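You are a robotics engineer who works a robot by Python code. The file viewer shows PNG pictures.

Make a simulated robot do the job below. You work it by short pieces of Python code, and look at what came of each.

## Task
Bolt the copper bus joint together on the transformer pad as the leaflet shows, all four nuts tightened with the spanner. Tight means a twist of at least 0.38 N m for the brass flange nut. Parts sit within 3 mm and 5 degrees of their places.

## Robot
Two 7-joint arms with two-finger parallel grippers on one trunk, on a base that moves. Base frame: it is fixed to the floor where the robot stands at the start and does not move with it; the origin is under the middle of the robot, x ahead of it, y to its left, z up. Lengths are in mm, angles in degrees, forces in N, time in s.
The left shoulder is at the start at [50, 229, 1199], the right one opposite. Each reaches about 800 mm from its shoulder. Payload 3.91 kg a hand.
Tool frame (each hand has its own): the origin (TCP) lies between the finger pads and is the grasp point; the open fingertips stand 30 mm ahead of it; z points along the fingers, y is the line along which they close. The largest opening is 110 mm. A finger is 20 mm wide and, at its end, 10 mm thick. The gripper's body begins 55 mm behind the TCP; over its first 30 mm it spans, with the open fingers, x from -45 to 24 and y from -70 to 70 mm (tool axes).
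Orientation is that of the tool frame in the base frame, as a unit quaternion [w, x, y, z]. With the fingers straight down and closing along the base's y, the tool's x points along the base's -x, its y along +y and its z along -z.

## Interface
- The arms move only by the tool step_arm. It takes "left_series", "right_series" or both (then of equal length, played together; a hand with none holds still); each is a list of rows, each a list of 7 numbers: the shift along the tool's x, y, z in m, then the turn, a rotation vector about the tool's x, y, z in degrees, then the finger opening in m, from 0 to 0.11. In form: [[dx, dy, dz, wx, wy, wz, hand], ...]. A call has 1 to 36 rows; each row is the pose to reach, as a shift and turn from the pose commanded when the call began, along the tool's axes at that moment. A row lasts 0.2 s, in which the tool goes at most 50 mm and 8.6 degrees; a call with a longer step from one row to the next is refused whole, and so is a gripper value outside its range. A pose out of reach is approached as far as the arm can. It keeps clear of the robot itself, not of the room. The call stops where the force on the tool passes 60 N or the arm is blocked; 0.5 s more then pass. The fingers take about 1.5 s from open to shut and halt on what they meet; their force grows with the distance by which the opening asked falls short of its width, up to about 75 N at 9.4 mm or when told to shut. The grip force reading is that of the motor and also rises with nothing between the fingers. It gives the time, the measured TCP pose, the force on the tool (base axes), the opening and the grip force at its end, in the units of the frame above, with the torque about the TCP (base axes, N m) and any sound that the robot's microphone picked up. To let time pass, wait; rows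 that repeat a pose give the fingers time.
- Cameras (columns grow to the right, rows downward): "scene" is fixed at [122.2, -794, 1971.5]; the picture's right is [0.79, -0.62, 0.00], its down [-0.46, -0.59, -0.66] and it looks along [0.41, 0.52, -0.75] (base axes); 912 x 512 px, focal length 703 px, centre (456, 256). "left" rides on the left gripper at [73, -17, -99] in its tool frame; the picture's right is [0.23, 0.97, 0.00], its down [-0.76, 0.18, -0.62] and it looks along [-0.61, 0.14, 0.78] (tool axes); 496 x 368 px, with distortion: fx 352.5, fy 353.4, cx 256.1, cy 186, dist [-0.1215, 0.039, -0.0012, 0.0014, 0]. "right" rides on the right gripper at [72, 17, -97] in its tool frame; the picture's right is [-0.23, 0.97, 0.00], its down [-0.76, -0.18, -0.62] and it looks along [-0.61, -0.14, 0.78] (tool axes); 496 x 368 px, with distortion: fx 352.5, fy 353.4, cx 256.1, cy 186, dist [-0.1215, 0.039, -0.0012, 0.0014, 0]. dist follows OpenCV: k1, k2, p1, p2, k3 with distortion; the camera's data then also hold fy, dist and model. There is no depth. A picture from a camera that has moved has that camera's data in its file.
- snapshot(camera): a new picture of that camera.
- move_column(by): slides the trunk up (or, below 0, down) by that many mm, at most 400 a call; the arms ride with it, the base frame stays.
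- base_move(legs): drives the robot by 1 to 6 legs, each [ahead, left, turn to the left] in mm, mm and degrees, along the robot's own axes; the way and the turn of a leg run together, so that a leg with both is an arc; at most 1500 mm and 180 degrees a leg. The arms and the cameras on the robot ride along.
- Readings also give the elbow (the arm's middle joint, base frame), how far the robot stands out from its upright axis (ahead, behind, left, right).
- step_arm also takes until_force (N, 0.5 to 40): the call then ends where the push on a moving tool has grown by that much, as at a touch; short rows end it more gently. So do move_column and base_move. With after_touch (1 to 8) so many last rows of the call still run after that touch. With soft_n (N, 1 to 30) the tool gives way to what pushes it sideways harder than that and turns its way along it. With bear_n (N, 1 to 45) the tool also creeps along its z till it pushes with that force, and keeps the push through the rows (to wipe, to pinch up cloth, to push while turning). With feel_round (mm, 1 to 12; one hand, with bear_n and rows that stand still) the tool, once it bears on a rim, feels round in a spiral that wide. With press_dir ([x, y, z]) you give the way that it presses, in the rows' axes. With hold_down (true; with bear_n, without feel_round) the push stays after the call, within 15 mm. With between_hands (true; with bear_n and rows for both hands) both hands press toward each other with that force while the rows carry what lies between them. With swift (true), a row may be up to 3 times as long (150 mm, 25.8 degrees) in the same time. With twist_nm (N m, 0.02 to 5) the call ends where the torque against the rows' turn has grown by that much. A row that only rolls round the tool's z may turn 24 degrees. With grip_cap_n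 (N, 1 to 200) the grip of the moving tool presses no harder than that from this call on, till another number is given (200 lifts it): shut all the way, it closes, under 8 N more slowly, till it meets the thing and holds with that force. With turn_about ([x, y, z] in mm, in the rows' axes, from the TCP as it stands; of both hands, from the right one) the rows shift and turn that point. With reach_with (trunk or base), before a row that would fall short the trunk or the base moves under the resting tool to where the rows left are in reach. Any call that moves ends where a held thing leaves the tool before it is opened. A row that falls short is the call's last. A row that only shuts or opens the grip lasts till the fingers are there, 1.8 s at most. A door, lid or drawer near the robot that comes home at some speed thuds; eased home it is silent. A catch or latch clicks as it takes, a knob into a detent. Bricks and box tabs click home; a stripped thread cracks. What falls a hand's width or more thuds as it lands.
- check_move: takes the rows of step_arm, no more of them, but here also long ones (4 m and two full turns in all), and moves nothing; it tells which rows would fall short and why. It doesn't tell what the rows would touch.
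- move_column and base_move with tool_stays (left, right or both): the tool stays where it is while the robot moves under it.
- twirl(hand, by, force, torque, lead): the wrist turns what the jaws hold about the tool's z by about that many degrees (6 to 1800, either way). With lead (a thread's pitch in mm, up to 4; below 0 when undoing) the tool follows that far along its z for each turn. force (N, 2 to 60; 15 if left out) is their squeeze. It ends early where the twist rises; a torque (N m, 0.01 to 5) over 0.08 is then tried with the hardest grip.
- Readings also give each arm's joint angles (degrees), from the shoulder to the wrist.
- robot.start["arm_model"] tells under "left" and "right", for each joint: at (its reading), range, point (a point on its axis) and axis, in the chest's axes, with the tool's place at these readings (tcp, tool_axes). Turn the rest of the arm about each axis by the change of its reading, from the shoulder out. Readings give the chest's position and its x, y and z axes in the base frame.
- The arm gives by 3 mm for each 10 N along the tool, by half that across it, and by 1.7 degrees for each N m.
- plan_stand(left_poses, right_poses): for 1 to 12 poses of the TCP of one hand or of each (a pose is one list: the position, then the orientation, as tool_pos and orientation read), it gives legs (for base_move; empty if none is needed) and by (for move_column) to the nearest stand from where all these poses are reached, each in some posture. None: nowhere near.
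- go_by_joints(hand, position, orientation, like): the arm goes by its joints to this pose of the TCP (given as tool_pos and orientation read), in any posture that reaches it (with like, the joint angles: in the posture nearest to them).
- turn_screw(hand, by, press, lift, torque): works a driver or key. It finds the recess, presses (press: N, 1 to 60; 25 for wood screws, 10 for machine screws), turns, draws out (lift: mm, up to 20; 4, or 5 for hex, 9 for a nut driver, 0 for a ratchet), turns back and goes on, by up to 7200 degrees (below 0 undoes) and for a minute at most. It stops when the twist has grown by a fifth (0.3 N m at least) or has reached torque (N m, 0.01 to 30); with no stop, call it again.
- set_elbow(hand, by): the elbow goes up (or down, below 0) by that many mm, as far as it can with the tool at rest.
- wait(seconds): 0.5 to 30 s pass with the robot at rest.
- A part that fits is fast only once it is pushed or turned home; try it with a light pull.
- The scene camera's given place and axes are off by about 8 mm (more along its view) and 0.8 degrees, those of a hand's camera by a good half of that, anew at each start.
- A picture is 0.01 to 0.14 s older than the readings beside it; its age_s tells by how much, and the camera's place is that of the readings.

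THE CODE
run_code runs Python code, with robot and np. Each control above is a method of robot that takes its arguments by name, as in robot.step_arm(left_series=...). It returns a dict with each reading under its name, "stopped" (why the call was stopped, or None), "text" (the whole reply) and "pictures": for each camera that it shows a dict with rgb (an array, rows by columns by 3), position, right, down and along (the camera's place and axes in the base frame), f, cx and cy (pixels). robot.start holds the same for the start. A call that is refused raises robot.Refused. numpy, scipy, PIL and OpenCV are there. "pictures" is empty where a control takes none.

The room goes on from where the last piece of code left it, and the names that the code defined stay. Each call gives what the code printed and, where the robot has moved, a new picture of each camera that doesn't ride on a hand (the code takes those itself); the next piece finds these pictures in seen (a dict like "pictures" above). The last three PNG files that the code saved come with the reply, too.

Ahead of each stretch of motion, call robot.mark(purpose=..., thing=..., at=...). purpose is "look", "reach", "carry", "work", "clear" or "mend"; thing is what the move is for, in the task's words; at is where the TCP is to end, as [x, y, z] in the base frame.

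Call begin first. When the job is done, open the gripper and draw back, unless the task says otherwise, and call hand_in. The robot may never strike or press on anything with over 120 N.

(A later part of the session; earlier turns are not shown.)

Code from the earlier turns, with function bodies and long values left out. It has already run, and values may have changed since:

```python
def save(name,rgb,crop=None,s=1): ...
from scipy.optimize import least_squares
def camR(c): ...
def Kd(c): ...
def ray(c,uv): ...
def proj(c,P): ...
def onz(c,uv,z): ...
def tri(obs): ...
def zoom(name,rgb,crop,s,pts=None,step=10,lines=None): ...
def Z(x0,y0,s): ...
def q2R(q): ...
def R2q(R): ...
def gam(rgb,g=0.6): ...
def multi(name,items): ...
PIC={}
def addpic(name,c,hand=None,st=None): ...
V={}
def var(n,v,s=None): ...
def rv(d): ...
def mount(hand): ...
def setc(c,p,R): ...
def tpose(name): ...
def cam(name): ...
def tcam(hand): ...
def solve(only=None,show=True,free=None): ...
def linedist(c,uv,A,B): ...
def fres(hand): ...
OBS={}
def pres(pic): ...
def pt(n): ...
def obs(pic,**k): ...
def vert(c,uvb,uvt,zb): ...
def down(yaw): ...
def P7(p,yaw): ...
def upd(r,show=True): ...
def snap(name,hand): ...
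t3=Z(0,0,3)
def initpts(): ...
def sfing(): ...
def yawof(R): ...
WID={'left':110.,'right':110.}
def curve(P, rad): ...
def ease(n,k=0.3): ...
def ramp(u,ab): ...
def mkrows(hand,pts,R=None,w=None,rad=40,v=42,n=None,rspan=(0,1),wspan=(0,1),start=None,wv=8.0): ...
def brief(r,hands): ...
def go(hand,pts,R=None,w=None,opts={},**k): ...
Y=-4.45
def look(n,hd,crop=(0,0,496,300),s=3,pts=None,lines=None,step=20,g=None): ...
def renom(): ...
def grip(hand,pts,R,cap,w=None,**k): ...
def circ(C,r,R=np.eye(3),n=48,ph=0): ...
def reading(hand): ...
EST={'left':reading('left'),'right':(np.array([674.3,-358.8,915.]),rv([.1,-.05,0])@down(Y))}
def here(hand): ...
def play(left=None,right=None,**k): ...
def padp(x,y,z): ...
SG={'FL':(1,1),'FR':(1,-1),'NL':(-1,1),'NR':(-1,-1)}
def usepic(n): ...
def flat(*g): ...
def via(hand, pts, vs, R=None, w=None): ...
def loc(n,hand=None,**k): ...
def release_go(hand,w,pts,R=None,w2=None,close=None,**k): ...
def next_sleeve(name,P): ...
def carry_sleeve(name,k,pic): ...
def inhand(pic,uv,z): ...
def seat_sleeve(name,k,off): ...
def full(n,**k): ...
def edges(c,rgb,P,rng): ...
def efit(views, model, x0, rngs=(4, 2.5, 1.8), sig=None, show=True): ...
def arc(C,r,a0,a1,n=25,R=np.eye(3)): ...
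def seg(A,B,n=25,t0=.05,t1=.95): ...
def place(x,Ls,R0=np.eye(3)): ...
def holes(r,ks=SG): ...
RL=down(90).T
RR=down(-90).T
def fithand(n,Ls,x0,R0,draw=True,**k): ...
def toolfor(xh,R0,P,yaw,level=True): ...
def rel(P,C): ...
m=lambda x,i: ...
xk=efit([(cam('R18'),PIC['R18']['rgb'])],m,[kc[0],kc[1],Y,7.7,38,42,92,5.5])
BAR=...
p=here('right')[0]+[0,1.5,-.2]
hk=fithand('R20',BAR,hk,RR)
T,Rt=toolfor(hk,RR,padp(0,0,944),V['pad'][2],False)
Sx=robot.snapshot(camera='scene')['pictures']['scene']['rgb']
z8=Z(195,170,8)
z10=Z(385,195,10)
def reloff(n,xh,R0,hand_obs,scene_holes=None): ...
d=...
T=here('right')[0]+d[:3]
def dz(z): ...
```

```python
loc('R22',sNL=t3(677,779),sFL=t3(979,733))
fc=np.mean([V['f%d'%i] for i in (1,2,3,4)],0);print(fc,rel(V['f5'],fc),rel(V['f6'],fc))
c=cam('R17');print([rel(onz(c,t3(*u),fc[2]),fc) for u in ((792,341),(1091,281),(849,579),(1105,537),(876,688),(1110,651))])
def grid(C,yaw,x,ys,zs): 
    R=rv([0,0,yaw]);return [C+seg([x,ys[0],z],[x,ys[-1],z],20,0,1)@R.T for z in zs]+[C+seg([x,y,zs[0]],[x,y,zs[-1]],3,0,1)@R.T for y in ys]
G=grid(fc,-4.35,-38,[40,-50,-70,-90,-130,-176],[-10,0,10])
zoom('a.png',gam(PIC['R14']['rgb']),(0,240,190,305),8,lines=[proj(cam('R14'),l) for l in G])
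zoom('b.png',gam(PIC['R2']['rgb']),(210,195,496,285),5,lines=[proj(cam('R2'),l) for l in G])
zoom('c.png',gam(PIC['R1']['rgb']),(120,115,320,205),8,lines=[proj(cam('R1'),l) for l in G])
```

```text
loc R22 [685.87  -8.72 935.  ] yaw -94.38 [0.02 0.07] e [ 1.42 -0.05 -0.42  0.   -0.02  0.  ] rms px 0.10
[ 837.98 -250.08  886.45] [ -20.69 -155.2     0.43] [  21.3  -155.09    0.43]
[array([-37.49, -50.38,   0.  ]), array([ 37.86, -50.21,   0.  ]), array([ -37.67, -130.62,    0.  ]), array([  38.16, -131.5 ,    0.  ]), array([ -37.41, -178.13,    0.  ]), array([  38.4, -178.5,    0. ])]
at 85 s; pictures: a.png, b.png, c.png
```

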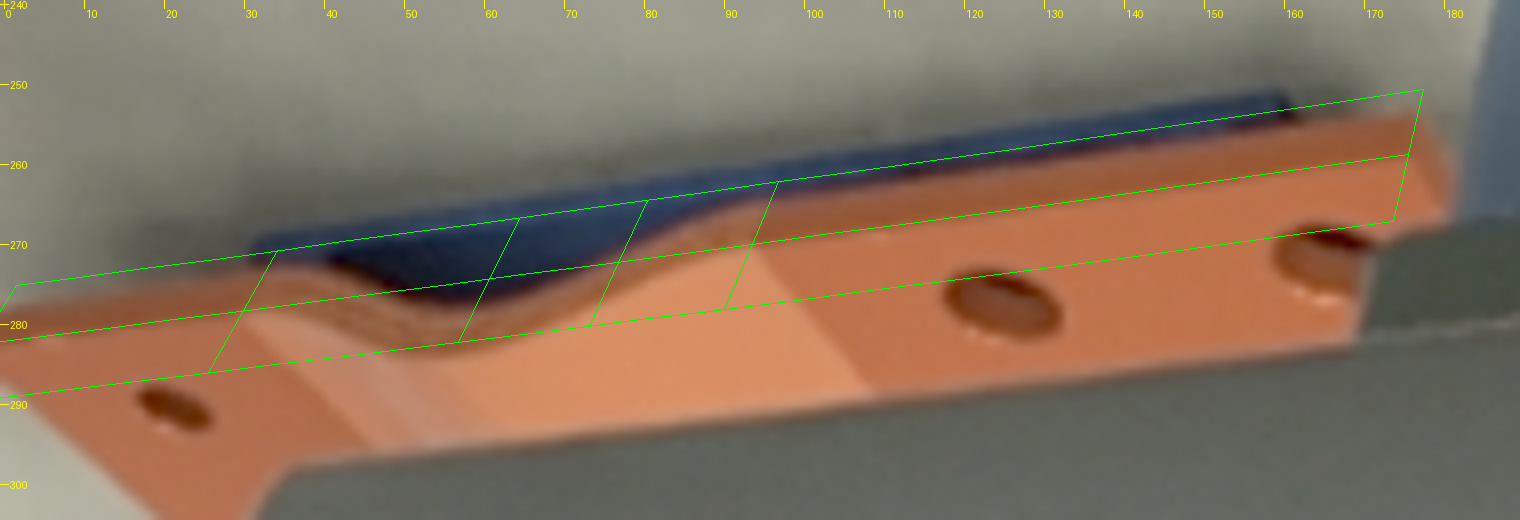

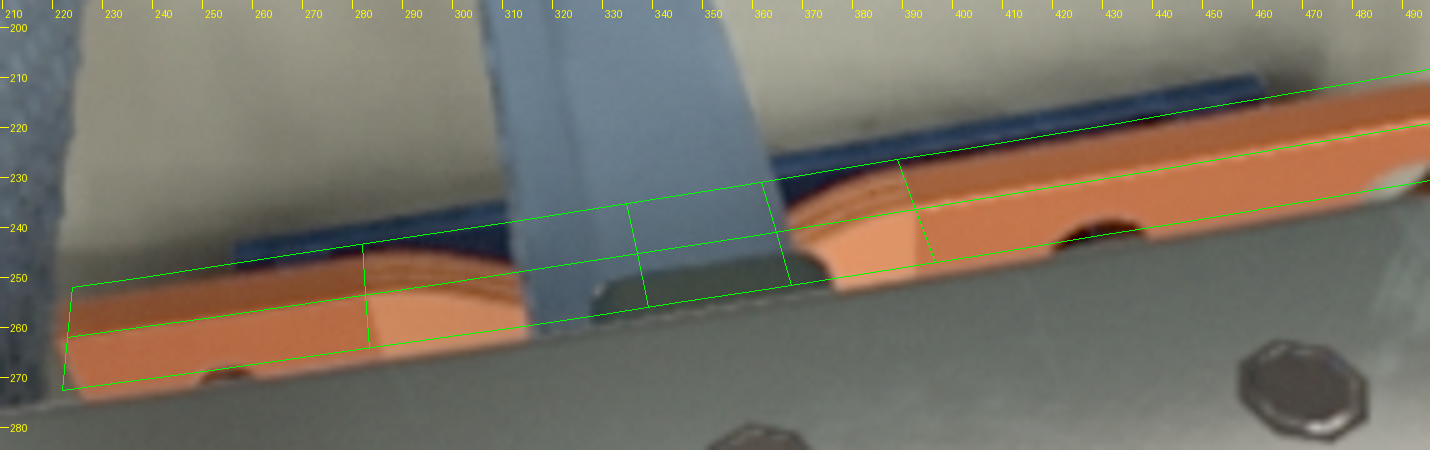

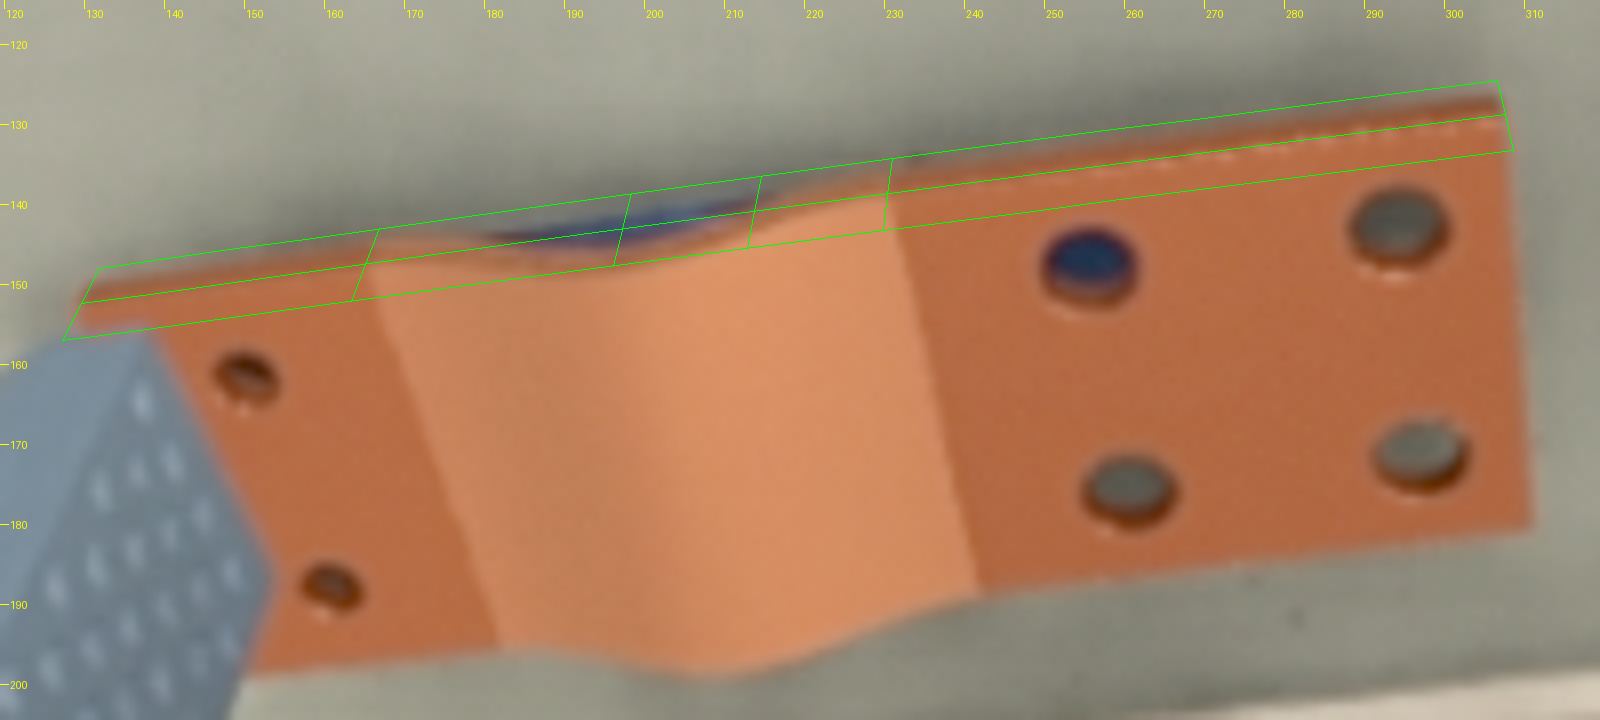

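```python
fg=fc+rv([0,0,-4.4])@[0,-70,20]
EST['right']=(np.array([685.3,-8.7,933.5]),EST['right'][1]);p=here('right')[0]
robot.mark(purpose='reach',thing='flexible copper link',at=list(fg))
release_go('right',96,[[p[0],p[1],1005],[fg[0],fg[1],1000],fg+[0,0,30],fg],down(-94.4),close=200,rad=[30,60,5])
look('R23','right')
```

```text
innov [-2.27  0.82  1.96] [ 0.06 -0.11  0.  ]
t 91.2 stopped None ["right joints allow a turn about the tool's z of: [230.0, -110.0]"]
  right [ 832.04 -319.67  906.94] yaw -94.40 tilt [0.03 0.02] read [831.3, -319.2, 908.4] F [2.4, -1.0, 0.4] T [0.01, 0.06, 0.01] w 75.7 g 75.1 q [73.9, 41.5, -80.4, 64.8, -100.4, 83.8, -62.5]
at 91 s; pictures: scene, R23.png
```

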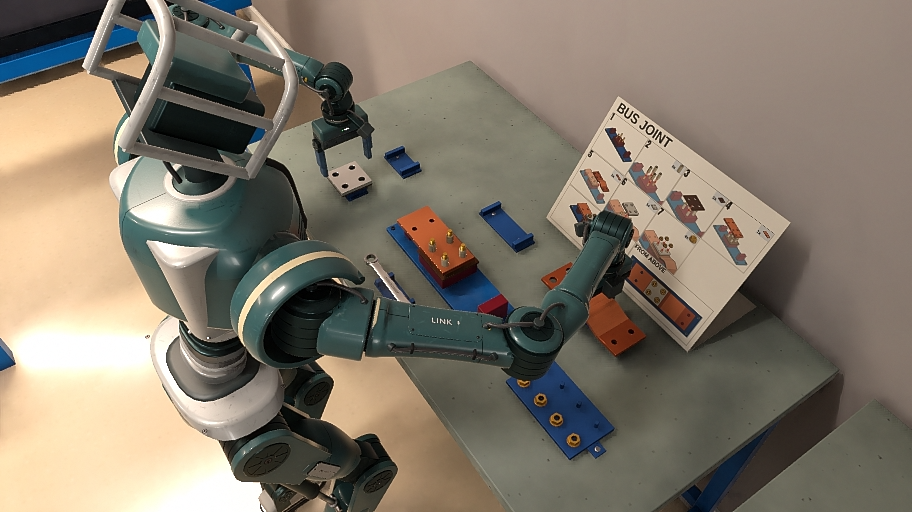

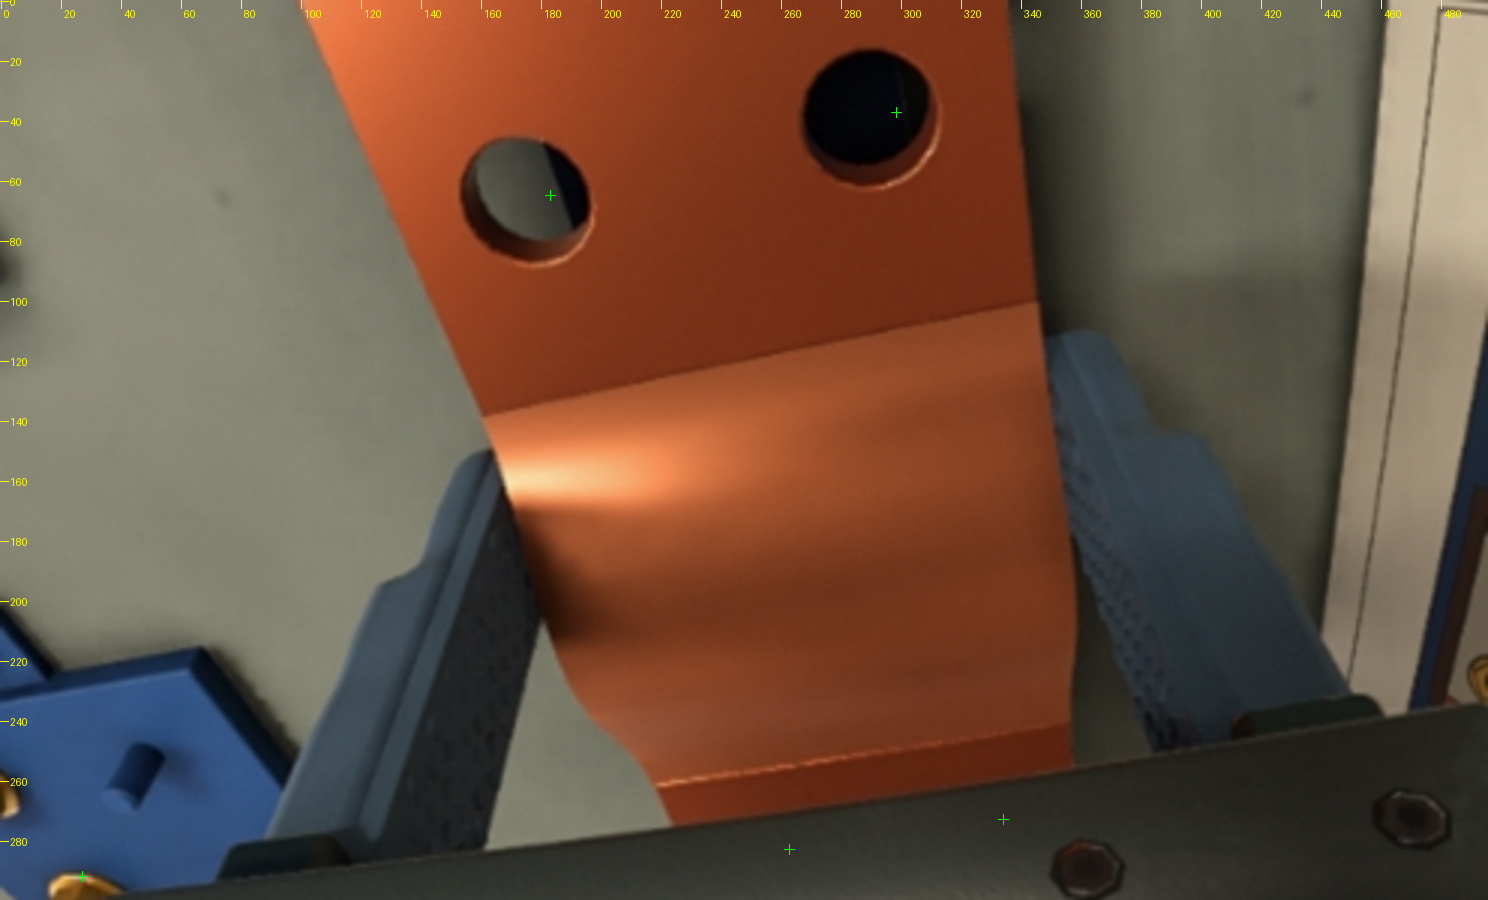

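```python
FLEX=holes(7.63,['FR','NR'])+[seg([s*37.9,-50,0],[s*37.9,-8,0]) for s in (1,-1)]+[seg([-37,-50.3,0],[37,-50.3,0]),seg([-37,-130.8,0],[37,-130.8,0])]+[seg([s*37.9,-131,0],[s*37.9,-141,0],8) for s in (1,-1)]
hf=fithand('R23',FLEX,[70,-.3,21,0,0,0],RR,rngs=(6,4,2,2))
T,Rt=toolfor(hf,RR,padp(0,0,961),V['pad'][2],False);print(T,yawof(Rt))
p=here('right')[0]+[1.0,0,.4];EST['right']=(p,EST['right'][1])
robot.mark(purpose='carry',thing='flexible copper link',at=list(T))
go('right',[[p[0],p[1],996],[T[0],T[1],996],T],Rt,rad=[50,12],v=32)
look('R24','right')
hf=fithand('R24',FLEX,hf,RR)
full('R24',lines=[proj(tcam('right'),l) for l in place(hf,FLEX,RR)])
def scene(crop=(385,195,525,335),s=8,pts=None,lines=None):
    global Sx
    Sx=np.mean([robot.snapshot(camera='scene')['pictures']['scene']['rgb'] for i in range(2)],0).astype(np.uint8)
    zoom('s.png',Sx,crop,s,pts=None if pts is None else proj(cam('S'),pts),lines=None if lines is None else [proj(cam('S'),l) for l in lines])
scene(pts=[pt('s'+k)+[0,0,18] for k in SG])
```

```text
efit [69.46 -0.29 21.73  0.03 -0.24  0.03] n 175 med 0.20
[ 677.07 -126.85  982.73] -94.3797888241702
  innov [-0.8  -0.41 -1.73] [ 0.06 -0.07 -0.06]
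t 94.3 stopped None ["right joints allow a turn about the tool's z of: [190.0, -150.0]"]
  right [ 676.87 -126.96  982.29] yaw -94.40 tilt [0.02 0.02] read [675.7, -127.9, 981.1] F [0.3, -0.7, -11.1] T [0.0, 0.01, 0.03] w 75.7 g 75.1 q [78.0, 38.4, -80.7, 110.9, -98.1, 94.9, -14.0]
efit [69.58 -0.23 21.57 -0.02 -0.22  0.01] n 170 med 0.27
at 94 s; pictures: scene, R24.png, s.png
```

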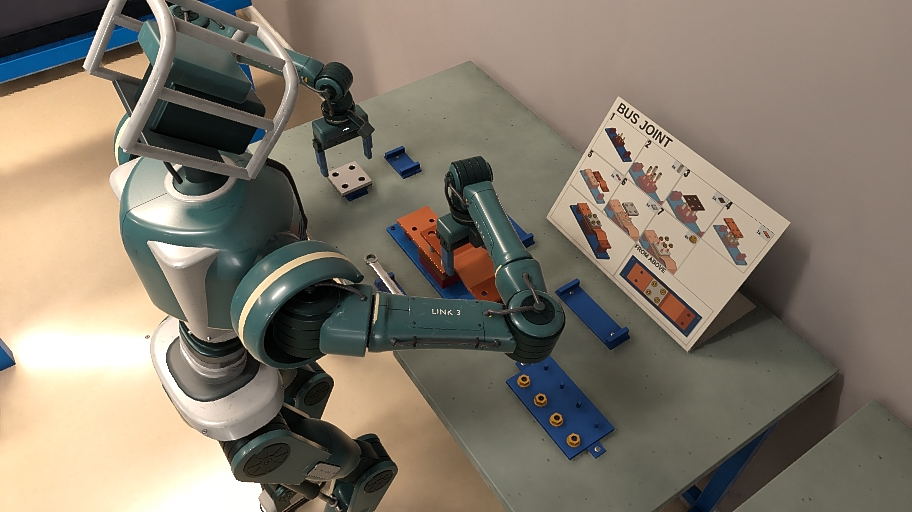

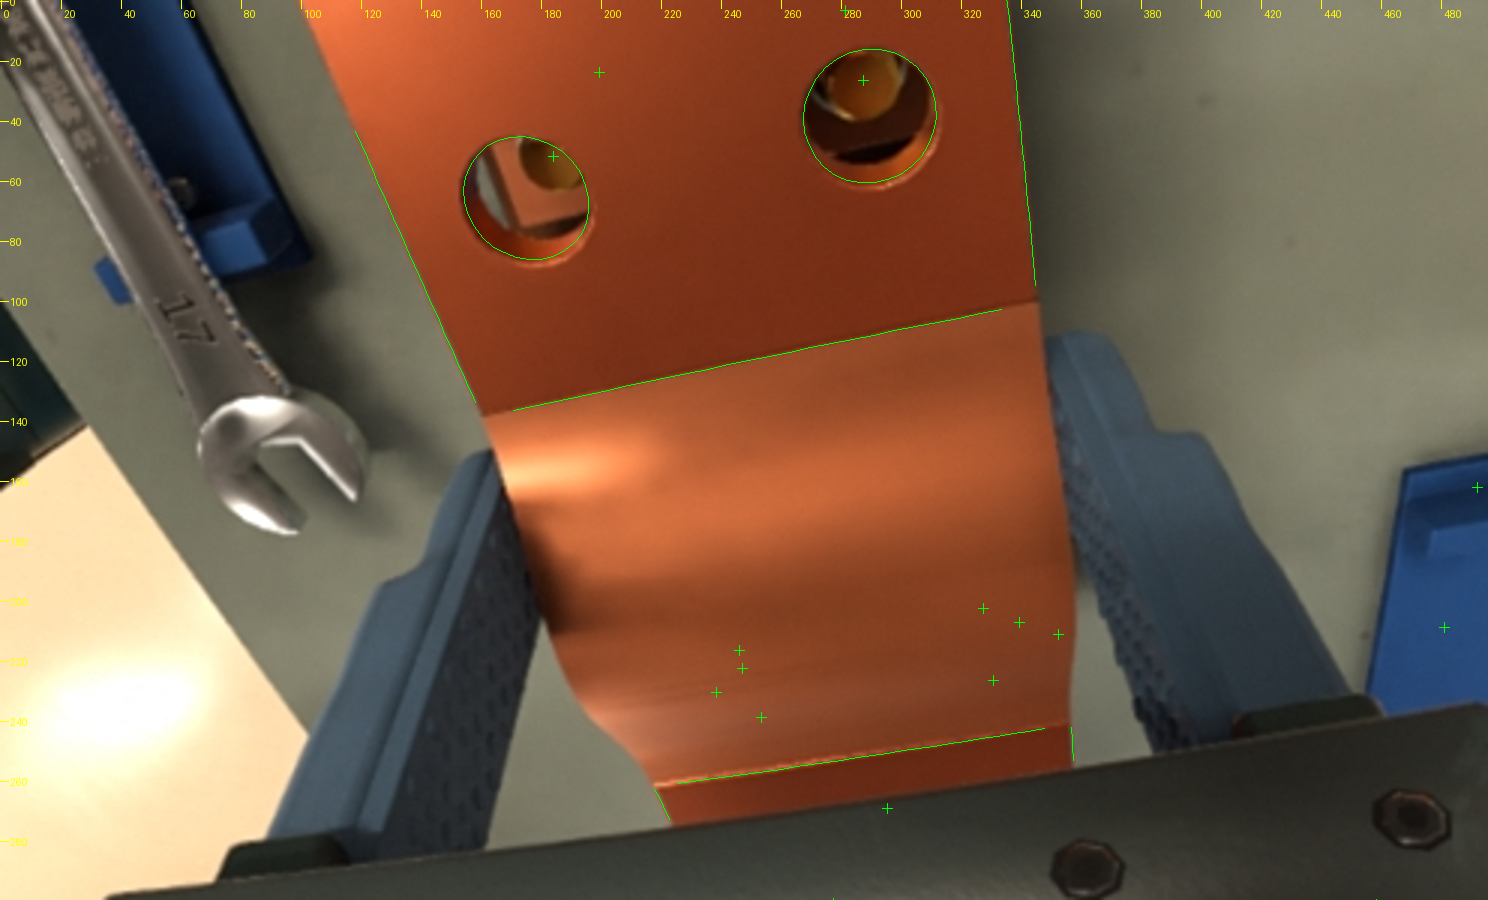

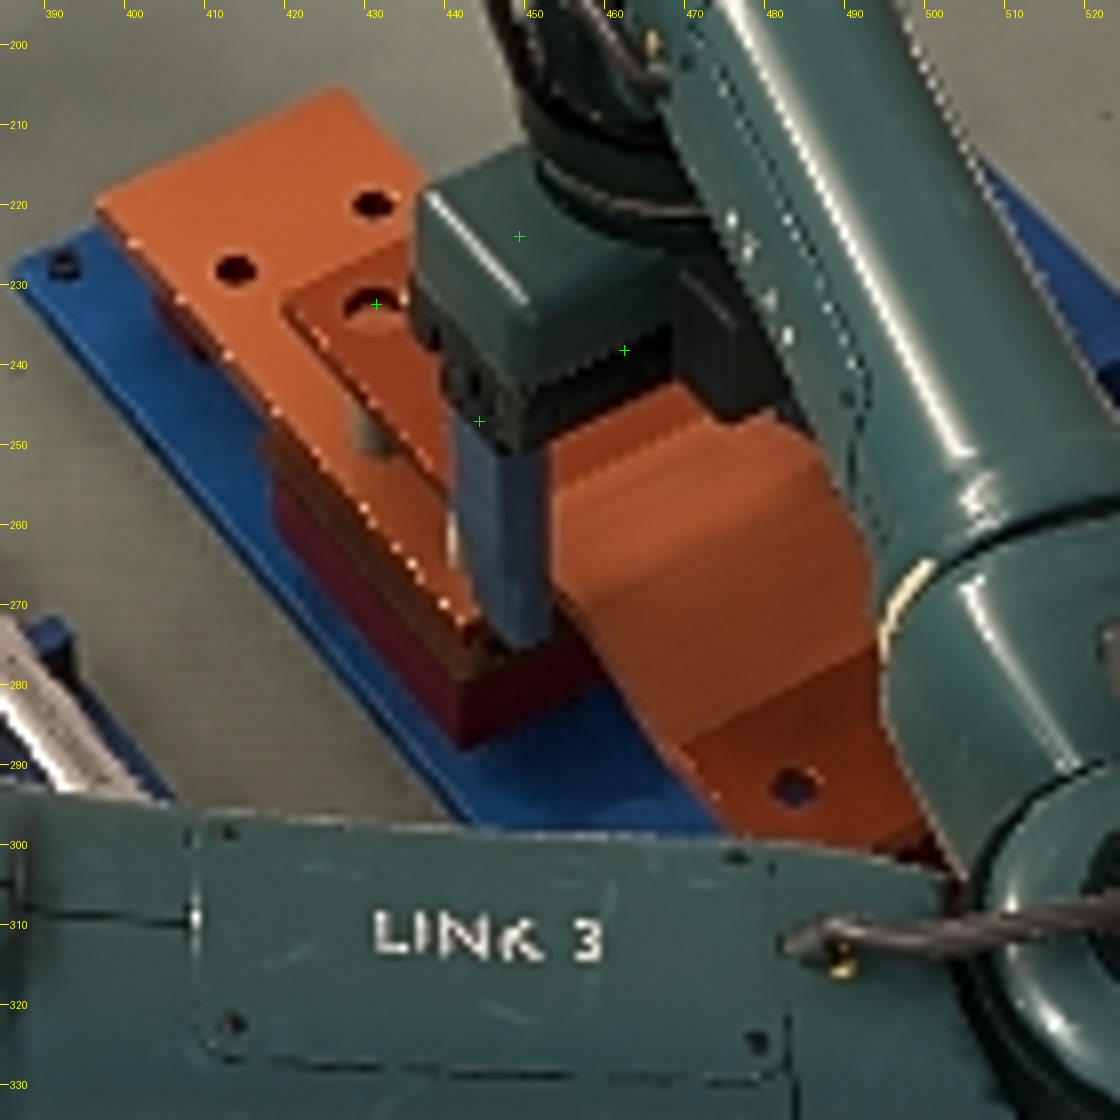

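```python
loc('R24','right',sFR=t3(861,89),sNR=t3(552,161))
T,Rt=toolfor(hf,RR,padp(0,0,943.5),V['pad'][2],False)
play(right=via('right',[T+[0,0,10],T+[0,0,5],T],[3.5,2,3],Rt),until_force=6)
look('R25','right',(140,5,330,100),7,step=10,pts=[pt('s'+k) for k in SG])
scene((410,220,460,270),16,pts=[pt('s'+k) for k in SG])
```

```text
loc R24 [ 677.12 -126.22  981.04] yaw -94.35 [0.08 0.03] e [0.57 0.72 0.09 0.02 0.02 0.08] rms px 0.36
  innov [-0.79 -0.07  0.68] [ 0.1  -0.09 -0.08]
t 96.1 stopped None ["right joints allow a turn about the tool's z of: [190.0, -150.0]"]
  right [ 676.86 -126.99  965.24] yaw -94.35 tilt [0.02 0.03] read [675.5, -128.0, 965.5] F [-0.1, 0.2, -10.0] T [0.02, 0.01, -0.02] w 75.7 g 74.6 q [76.4, 38.5, -81.7, 110.6, -100.0, 93.4, -14.4]
at 96 s; pictures: scene, R25.png, s.png
```

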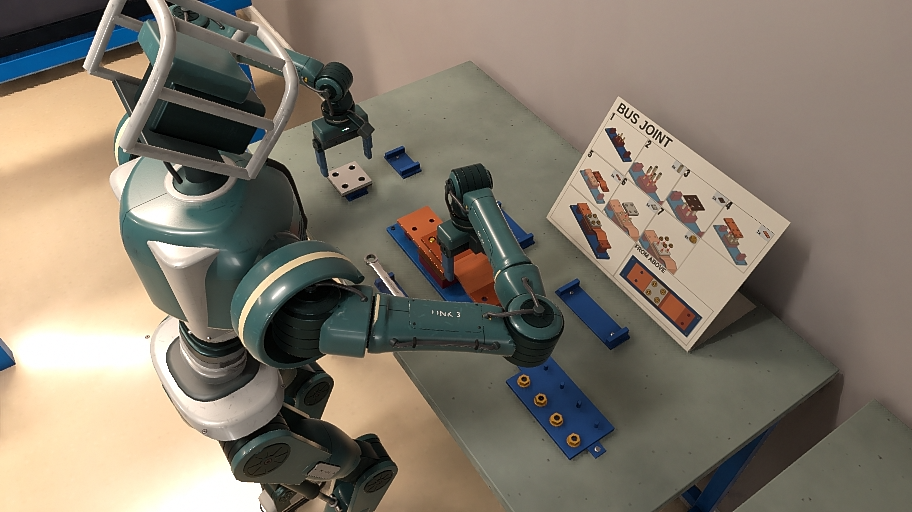

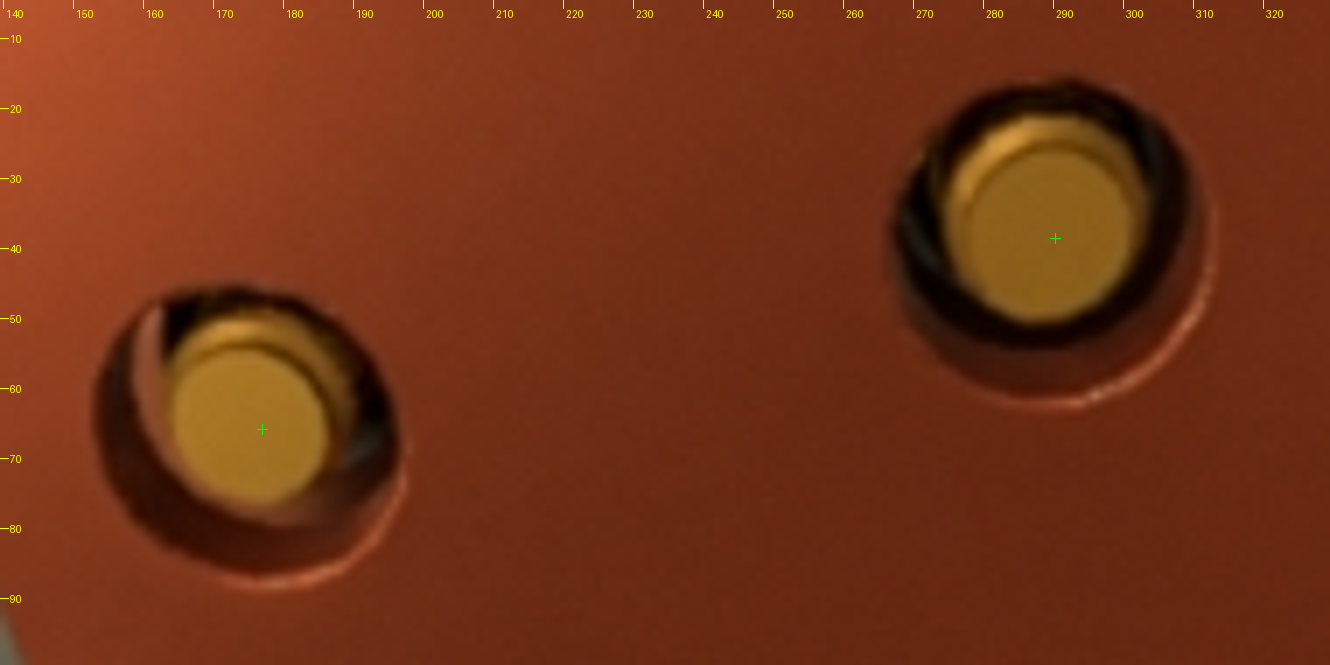

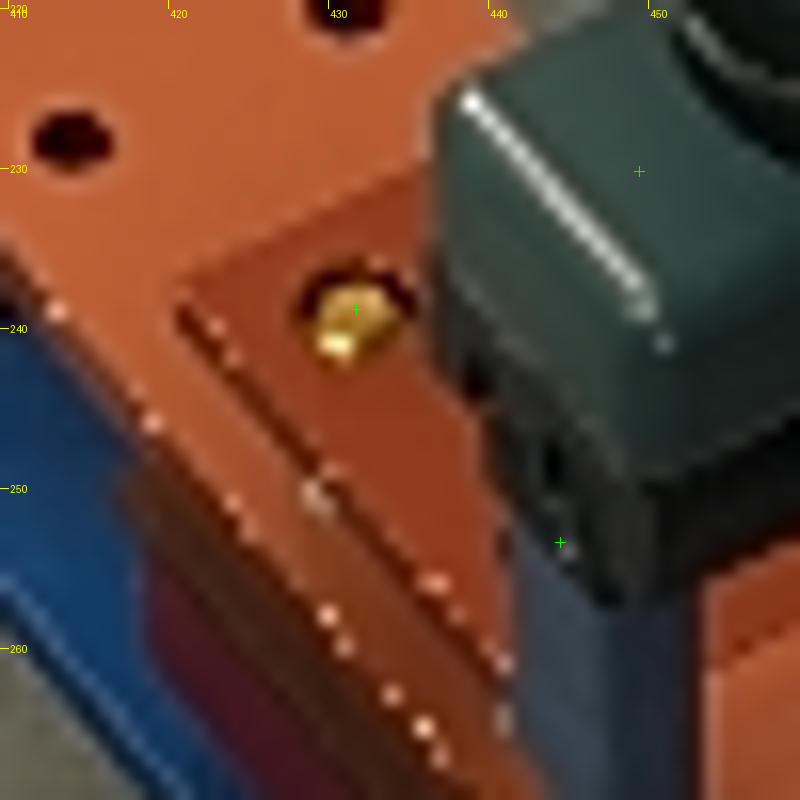

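```python
z7=Z(140,5,7)
d=reloff('R25',hf,RR,dict(NR=z7(249,426),FR=z7(1048,235)),dict(NL=Z(410,220,16)(356,308)))
T=here('right')[0]+d[:3]
play(right=via('right',[dz(941),dz(935),dz(924),dz(919.3)],[1.5,1.5,3.7,1.3]),until_force=8)
look('R26','right')
```

```text
stud-hole [ 0.07  0.22 -0.22 -0.05] res [ 0.4   0.02  0.47 -0.59 -0.25 -0.04  0.32 -0.17]
  innov [-1.36 -0.79  1.95] [ 0.05 -0.08  0.04]
t 99.0 stopped None ["right joints allow a turn about the tool's z of: [190.0, -160.0]"]
  right [ 676.6  -126.96  941.64] yaw -94.34 tilt [0.04 0.04] read [674.5, -128.1, 943.6] F [-0.3, 0.3, -8.5] T [0.08, -0.04, 0.0] w 75.7 g 75.4 q [74.2, 38.4, -83.1, 109.9, -102.7, 91.1, -14.9]
at 99 s; pictures: scene, R26.png
```

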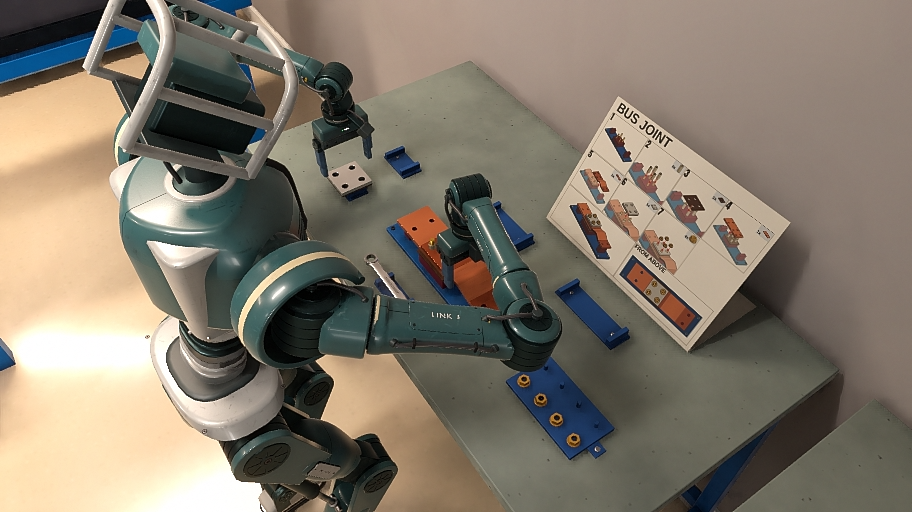

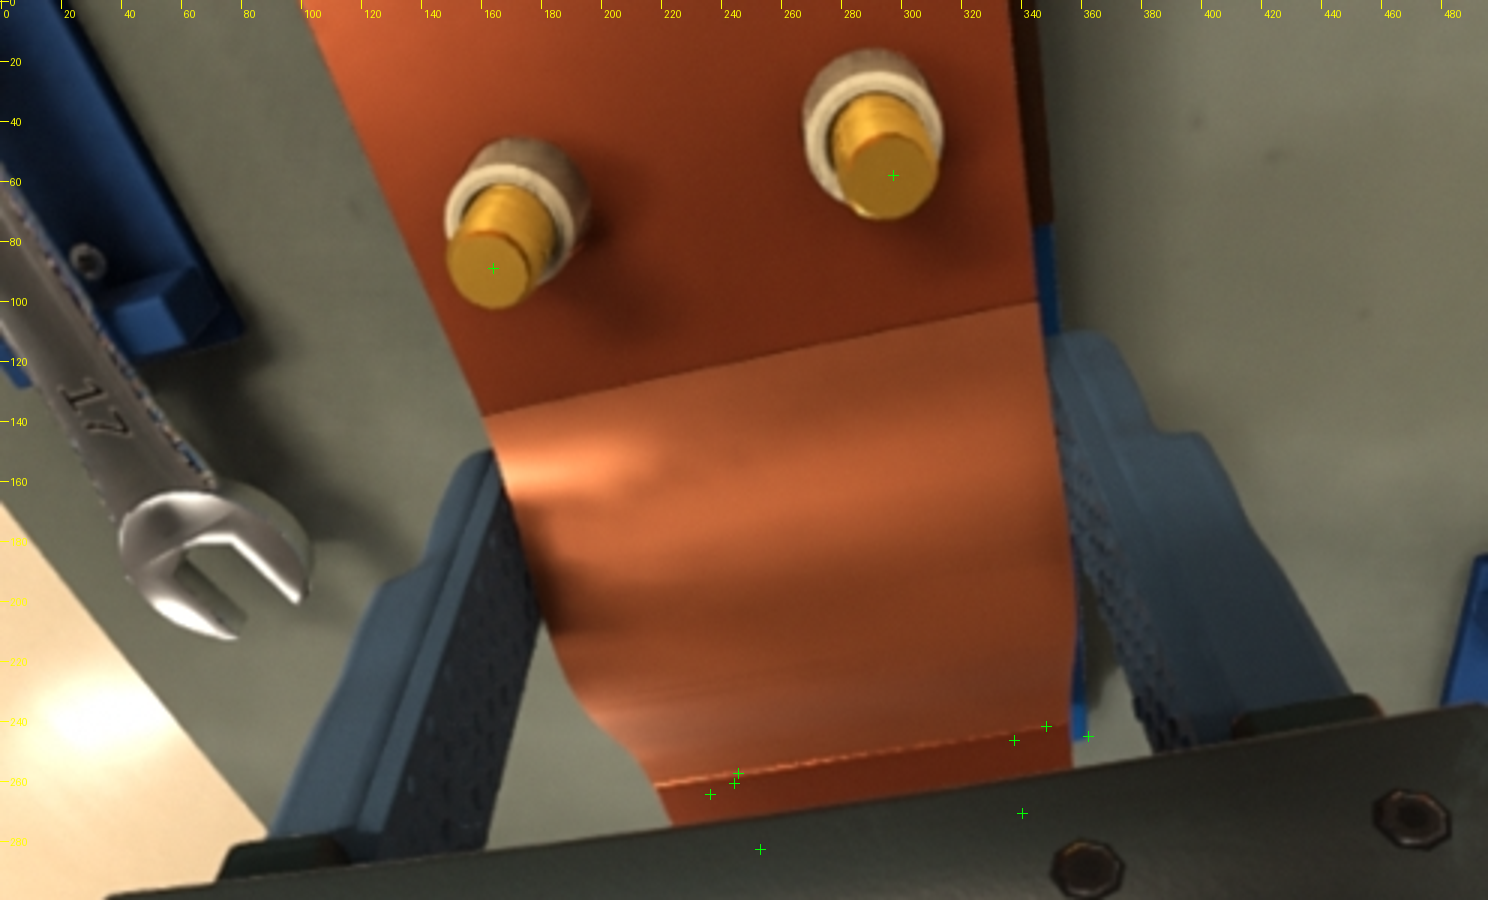

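```python
def hexa(C,af,ang,n=9,R=np.eye(3),sides=range(6)):
    # ang = direction of a flat's normal
    r=af/np.sqrt(3);P=[np.array(C)+R@[r*np.cos(np.radians(ang-30+60*i)),r*np.sin(np.radians(ang-30+60*i)),0] for i in range(7)]
    return [seg(P[i],P[i+1],n,.15,.85) for i in sides]
NUT={}
items=[]
for n,pic,crop,ang in (('n1','R3',(195,0,275,70),0),('n2','R6',(190,0,270,70),10),('n3','R6',(90,22,170,92),0),('n4','R10',(90,18,170,88),0)):
    c=cam(pic);z=V[n][2]
    m=lambda x,i:hexa([x[0],x[1],z],x[3],x[2])+[circ([x[0],x[1],z],x[4])]
    x=efit([(c,PIC[pic]['rgb'])],m,[V[n][0],V[n][1],ang+22,17,5],rngs=(4,3,2,1.5));NUT[n]=np.array([x[0],x[1],z,x[2]])
    items.append((PIC[pic]['rgb'],crop,6,dict(lines=[proj(c,l) for l in m(x,0)+[circ([x[0],x[1],z-8],11)]])))
multi('a.png',items)
gc=(V['g1']+V['g3'])/2
m=lambda x,i:place([x[0],x[1],gc[2],x[2]],holes(x[3])+[seg([x[4],-30,0],[x[4],40,0]),seg([-x[4],-40,0],[-x[4],40,0]),seg([-37,x[5],0],[37,x[5],0])])
xg=efit([(cam('L7'),PIC['L7']['rgb'])],m,[gc[0],gc[1],Y,7.6,38,40]);print(gc)
G=grid(gc,xg[2],38,[-40,0,40],[-12,0])
multi('b.png',[(gam(PIC['L2']['rgb']),(390,30,496,180),6,dict(lines=[proj(cam('L2'),l) for l in G])),(gam(PIC['R17']['rgb']),(135,240,185,290),14)])
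```

```text
efit [ 624.78 -355.28   25.48   17.1     5.22] n 103 med 0.09
efit [ 622.46 -402.12   33.24   17.13    5.23] n 103 med 0.10
efit [ 617.98 -447.     25.47   17.19    5.23] n 101 med 0.10
efit [ 614.46 -493.03   25.3    17.2     5.23] n 101 med 0.09
efit [657.03 274.58  -4.35   7.42  38.05  40.09] n 199 med 0.10
[657.06 274.38 890.7 ]
at 99 s; pictures: a.png, b.png
```

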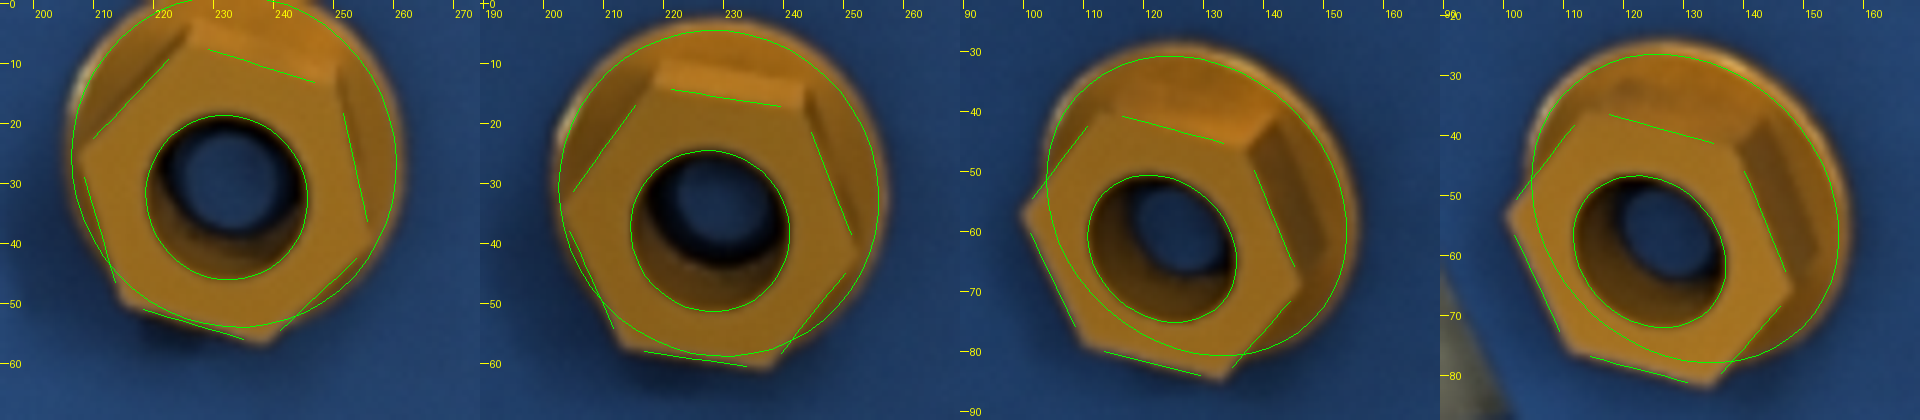

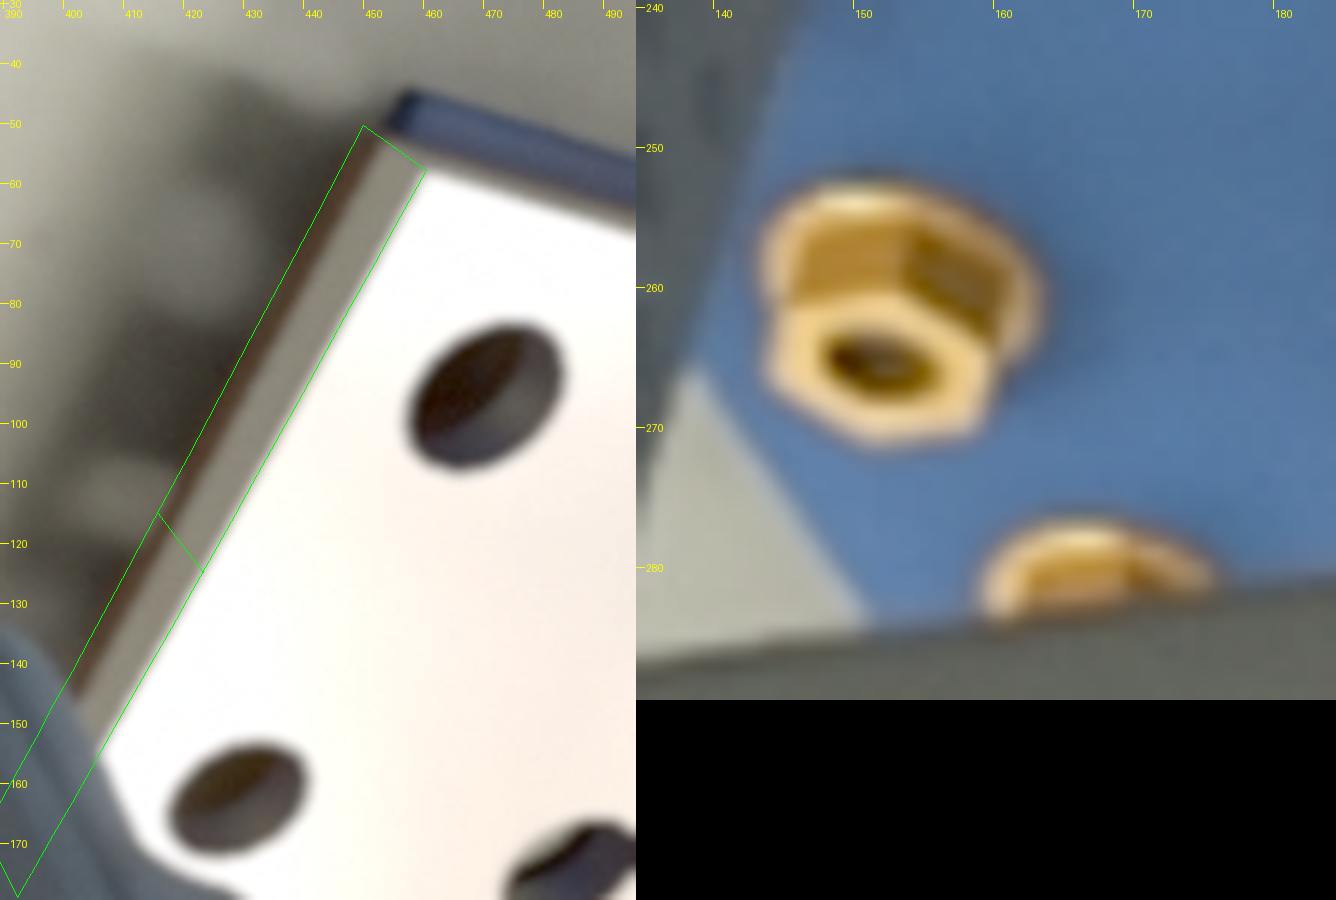

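```python
EST['right']=(np.array([676.9,-126.8,941.3]),EST['right'][1]);p=here('right')[0];WID['right']=92;N=NUT['n1']
rr=[[0.,0,0,0,0,0,.092]]+mkrows('right',[[p[0],p[1],1000],[N[0],N[1],995],[N[0],N[1],930]],down(N[3]-90),30,rad=[25,50],rspan=(.17,.9),wspan=(.25,.9))
gg=np.array([xg[0],xg[1],gc[2]+20.5])
rl=mkrows('left',[gg+[0,0,25],gg],down(xg[2]+90),96,n=len(rr),rad=10)
print(len(rr),robot.check_move(left_series=rl,right_series=rr)['text'])
robot.mark(purpose='reach',thing='grey clamp plate',at=list(gg))
play(rl,rr)
play(left=[[0.,0,0,0,0,0,0]],grip_cap_n=60)
look('L8','left');look('R27','right')
GREY=holes(7.55)+[seg([38,-39,0],[38,39,0]),seg([-38,-39,0],[-38,39,0]),seg([-37,40,0],[37,40,0])]
hg=fithand('L8',GREY,[0,0,20.5,0,0,0],RL,rngs=(6,3,2))
```

```text
11 every row is in reach
  innov [ 0.35  0.58 -0.6 ] [-0.2   0.07  0.05]
  innov [-4.28 -1.16  0.92] [-0.02 -0.08 -0.52]
t 101.6 stopped None ["left joints allow a turn about the tool's z of: [130.0, -210.0]", "right joints allow a turn about the tool's z of: [240.0, -90.0]"]
  left [657.11 274.73 911.05] yaw 85.66 tilt [-0.02 -0.05] read [656.8, 275.6, 910.3] F [0.0, -0.2, -0.5] T [0.01, -0.01, -0.01] w 96.9 g 0.0 q [94.9, 61.0, -114.8, 114.6, -96.4, 70.2, -40.4]
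  right [ 623.71 -355.57  930.23] yaw -64.65 tilt [ 0.02 -0.01] read [620.9, -356.1, 930.6] F [0.2, 0.1, 0.4] T [0.02, 0.01, 0.02] w 30.5 g 0.1 q [66.6, 79.9, -79.8, 119.2, -99.9, 80.7, -75.2]
  innov [ 0.18  0.44 -0.45] [-0.15  0.05  0.03]
t 102.8 stopped None ["left joints allow a turn about the tool's z of: [130.0, -210.0]"]
  left [657.16 274.84 910.94] yaw 85.67 tilt [-0.03 -0.09] read [656.7, 275.6, 910.3] F [0.2, 0.7, 1.1] T [-0.09, -0.05, 0.02] w 75.8 g 54.5 q [94.8, 61.0, -114.8, 114.6, -96.4, 70.2, -40.4]
efit [-0.88 -0.06 20.26  0.06  0.24  0.14] n 199 med 0.12
at 103 s; pictures: scene, L8.png, R27.png
```

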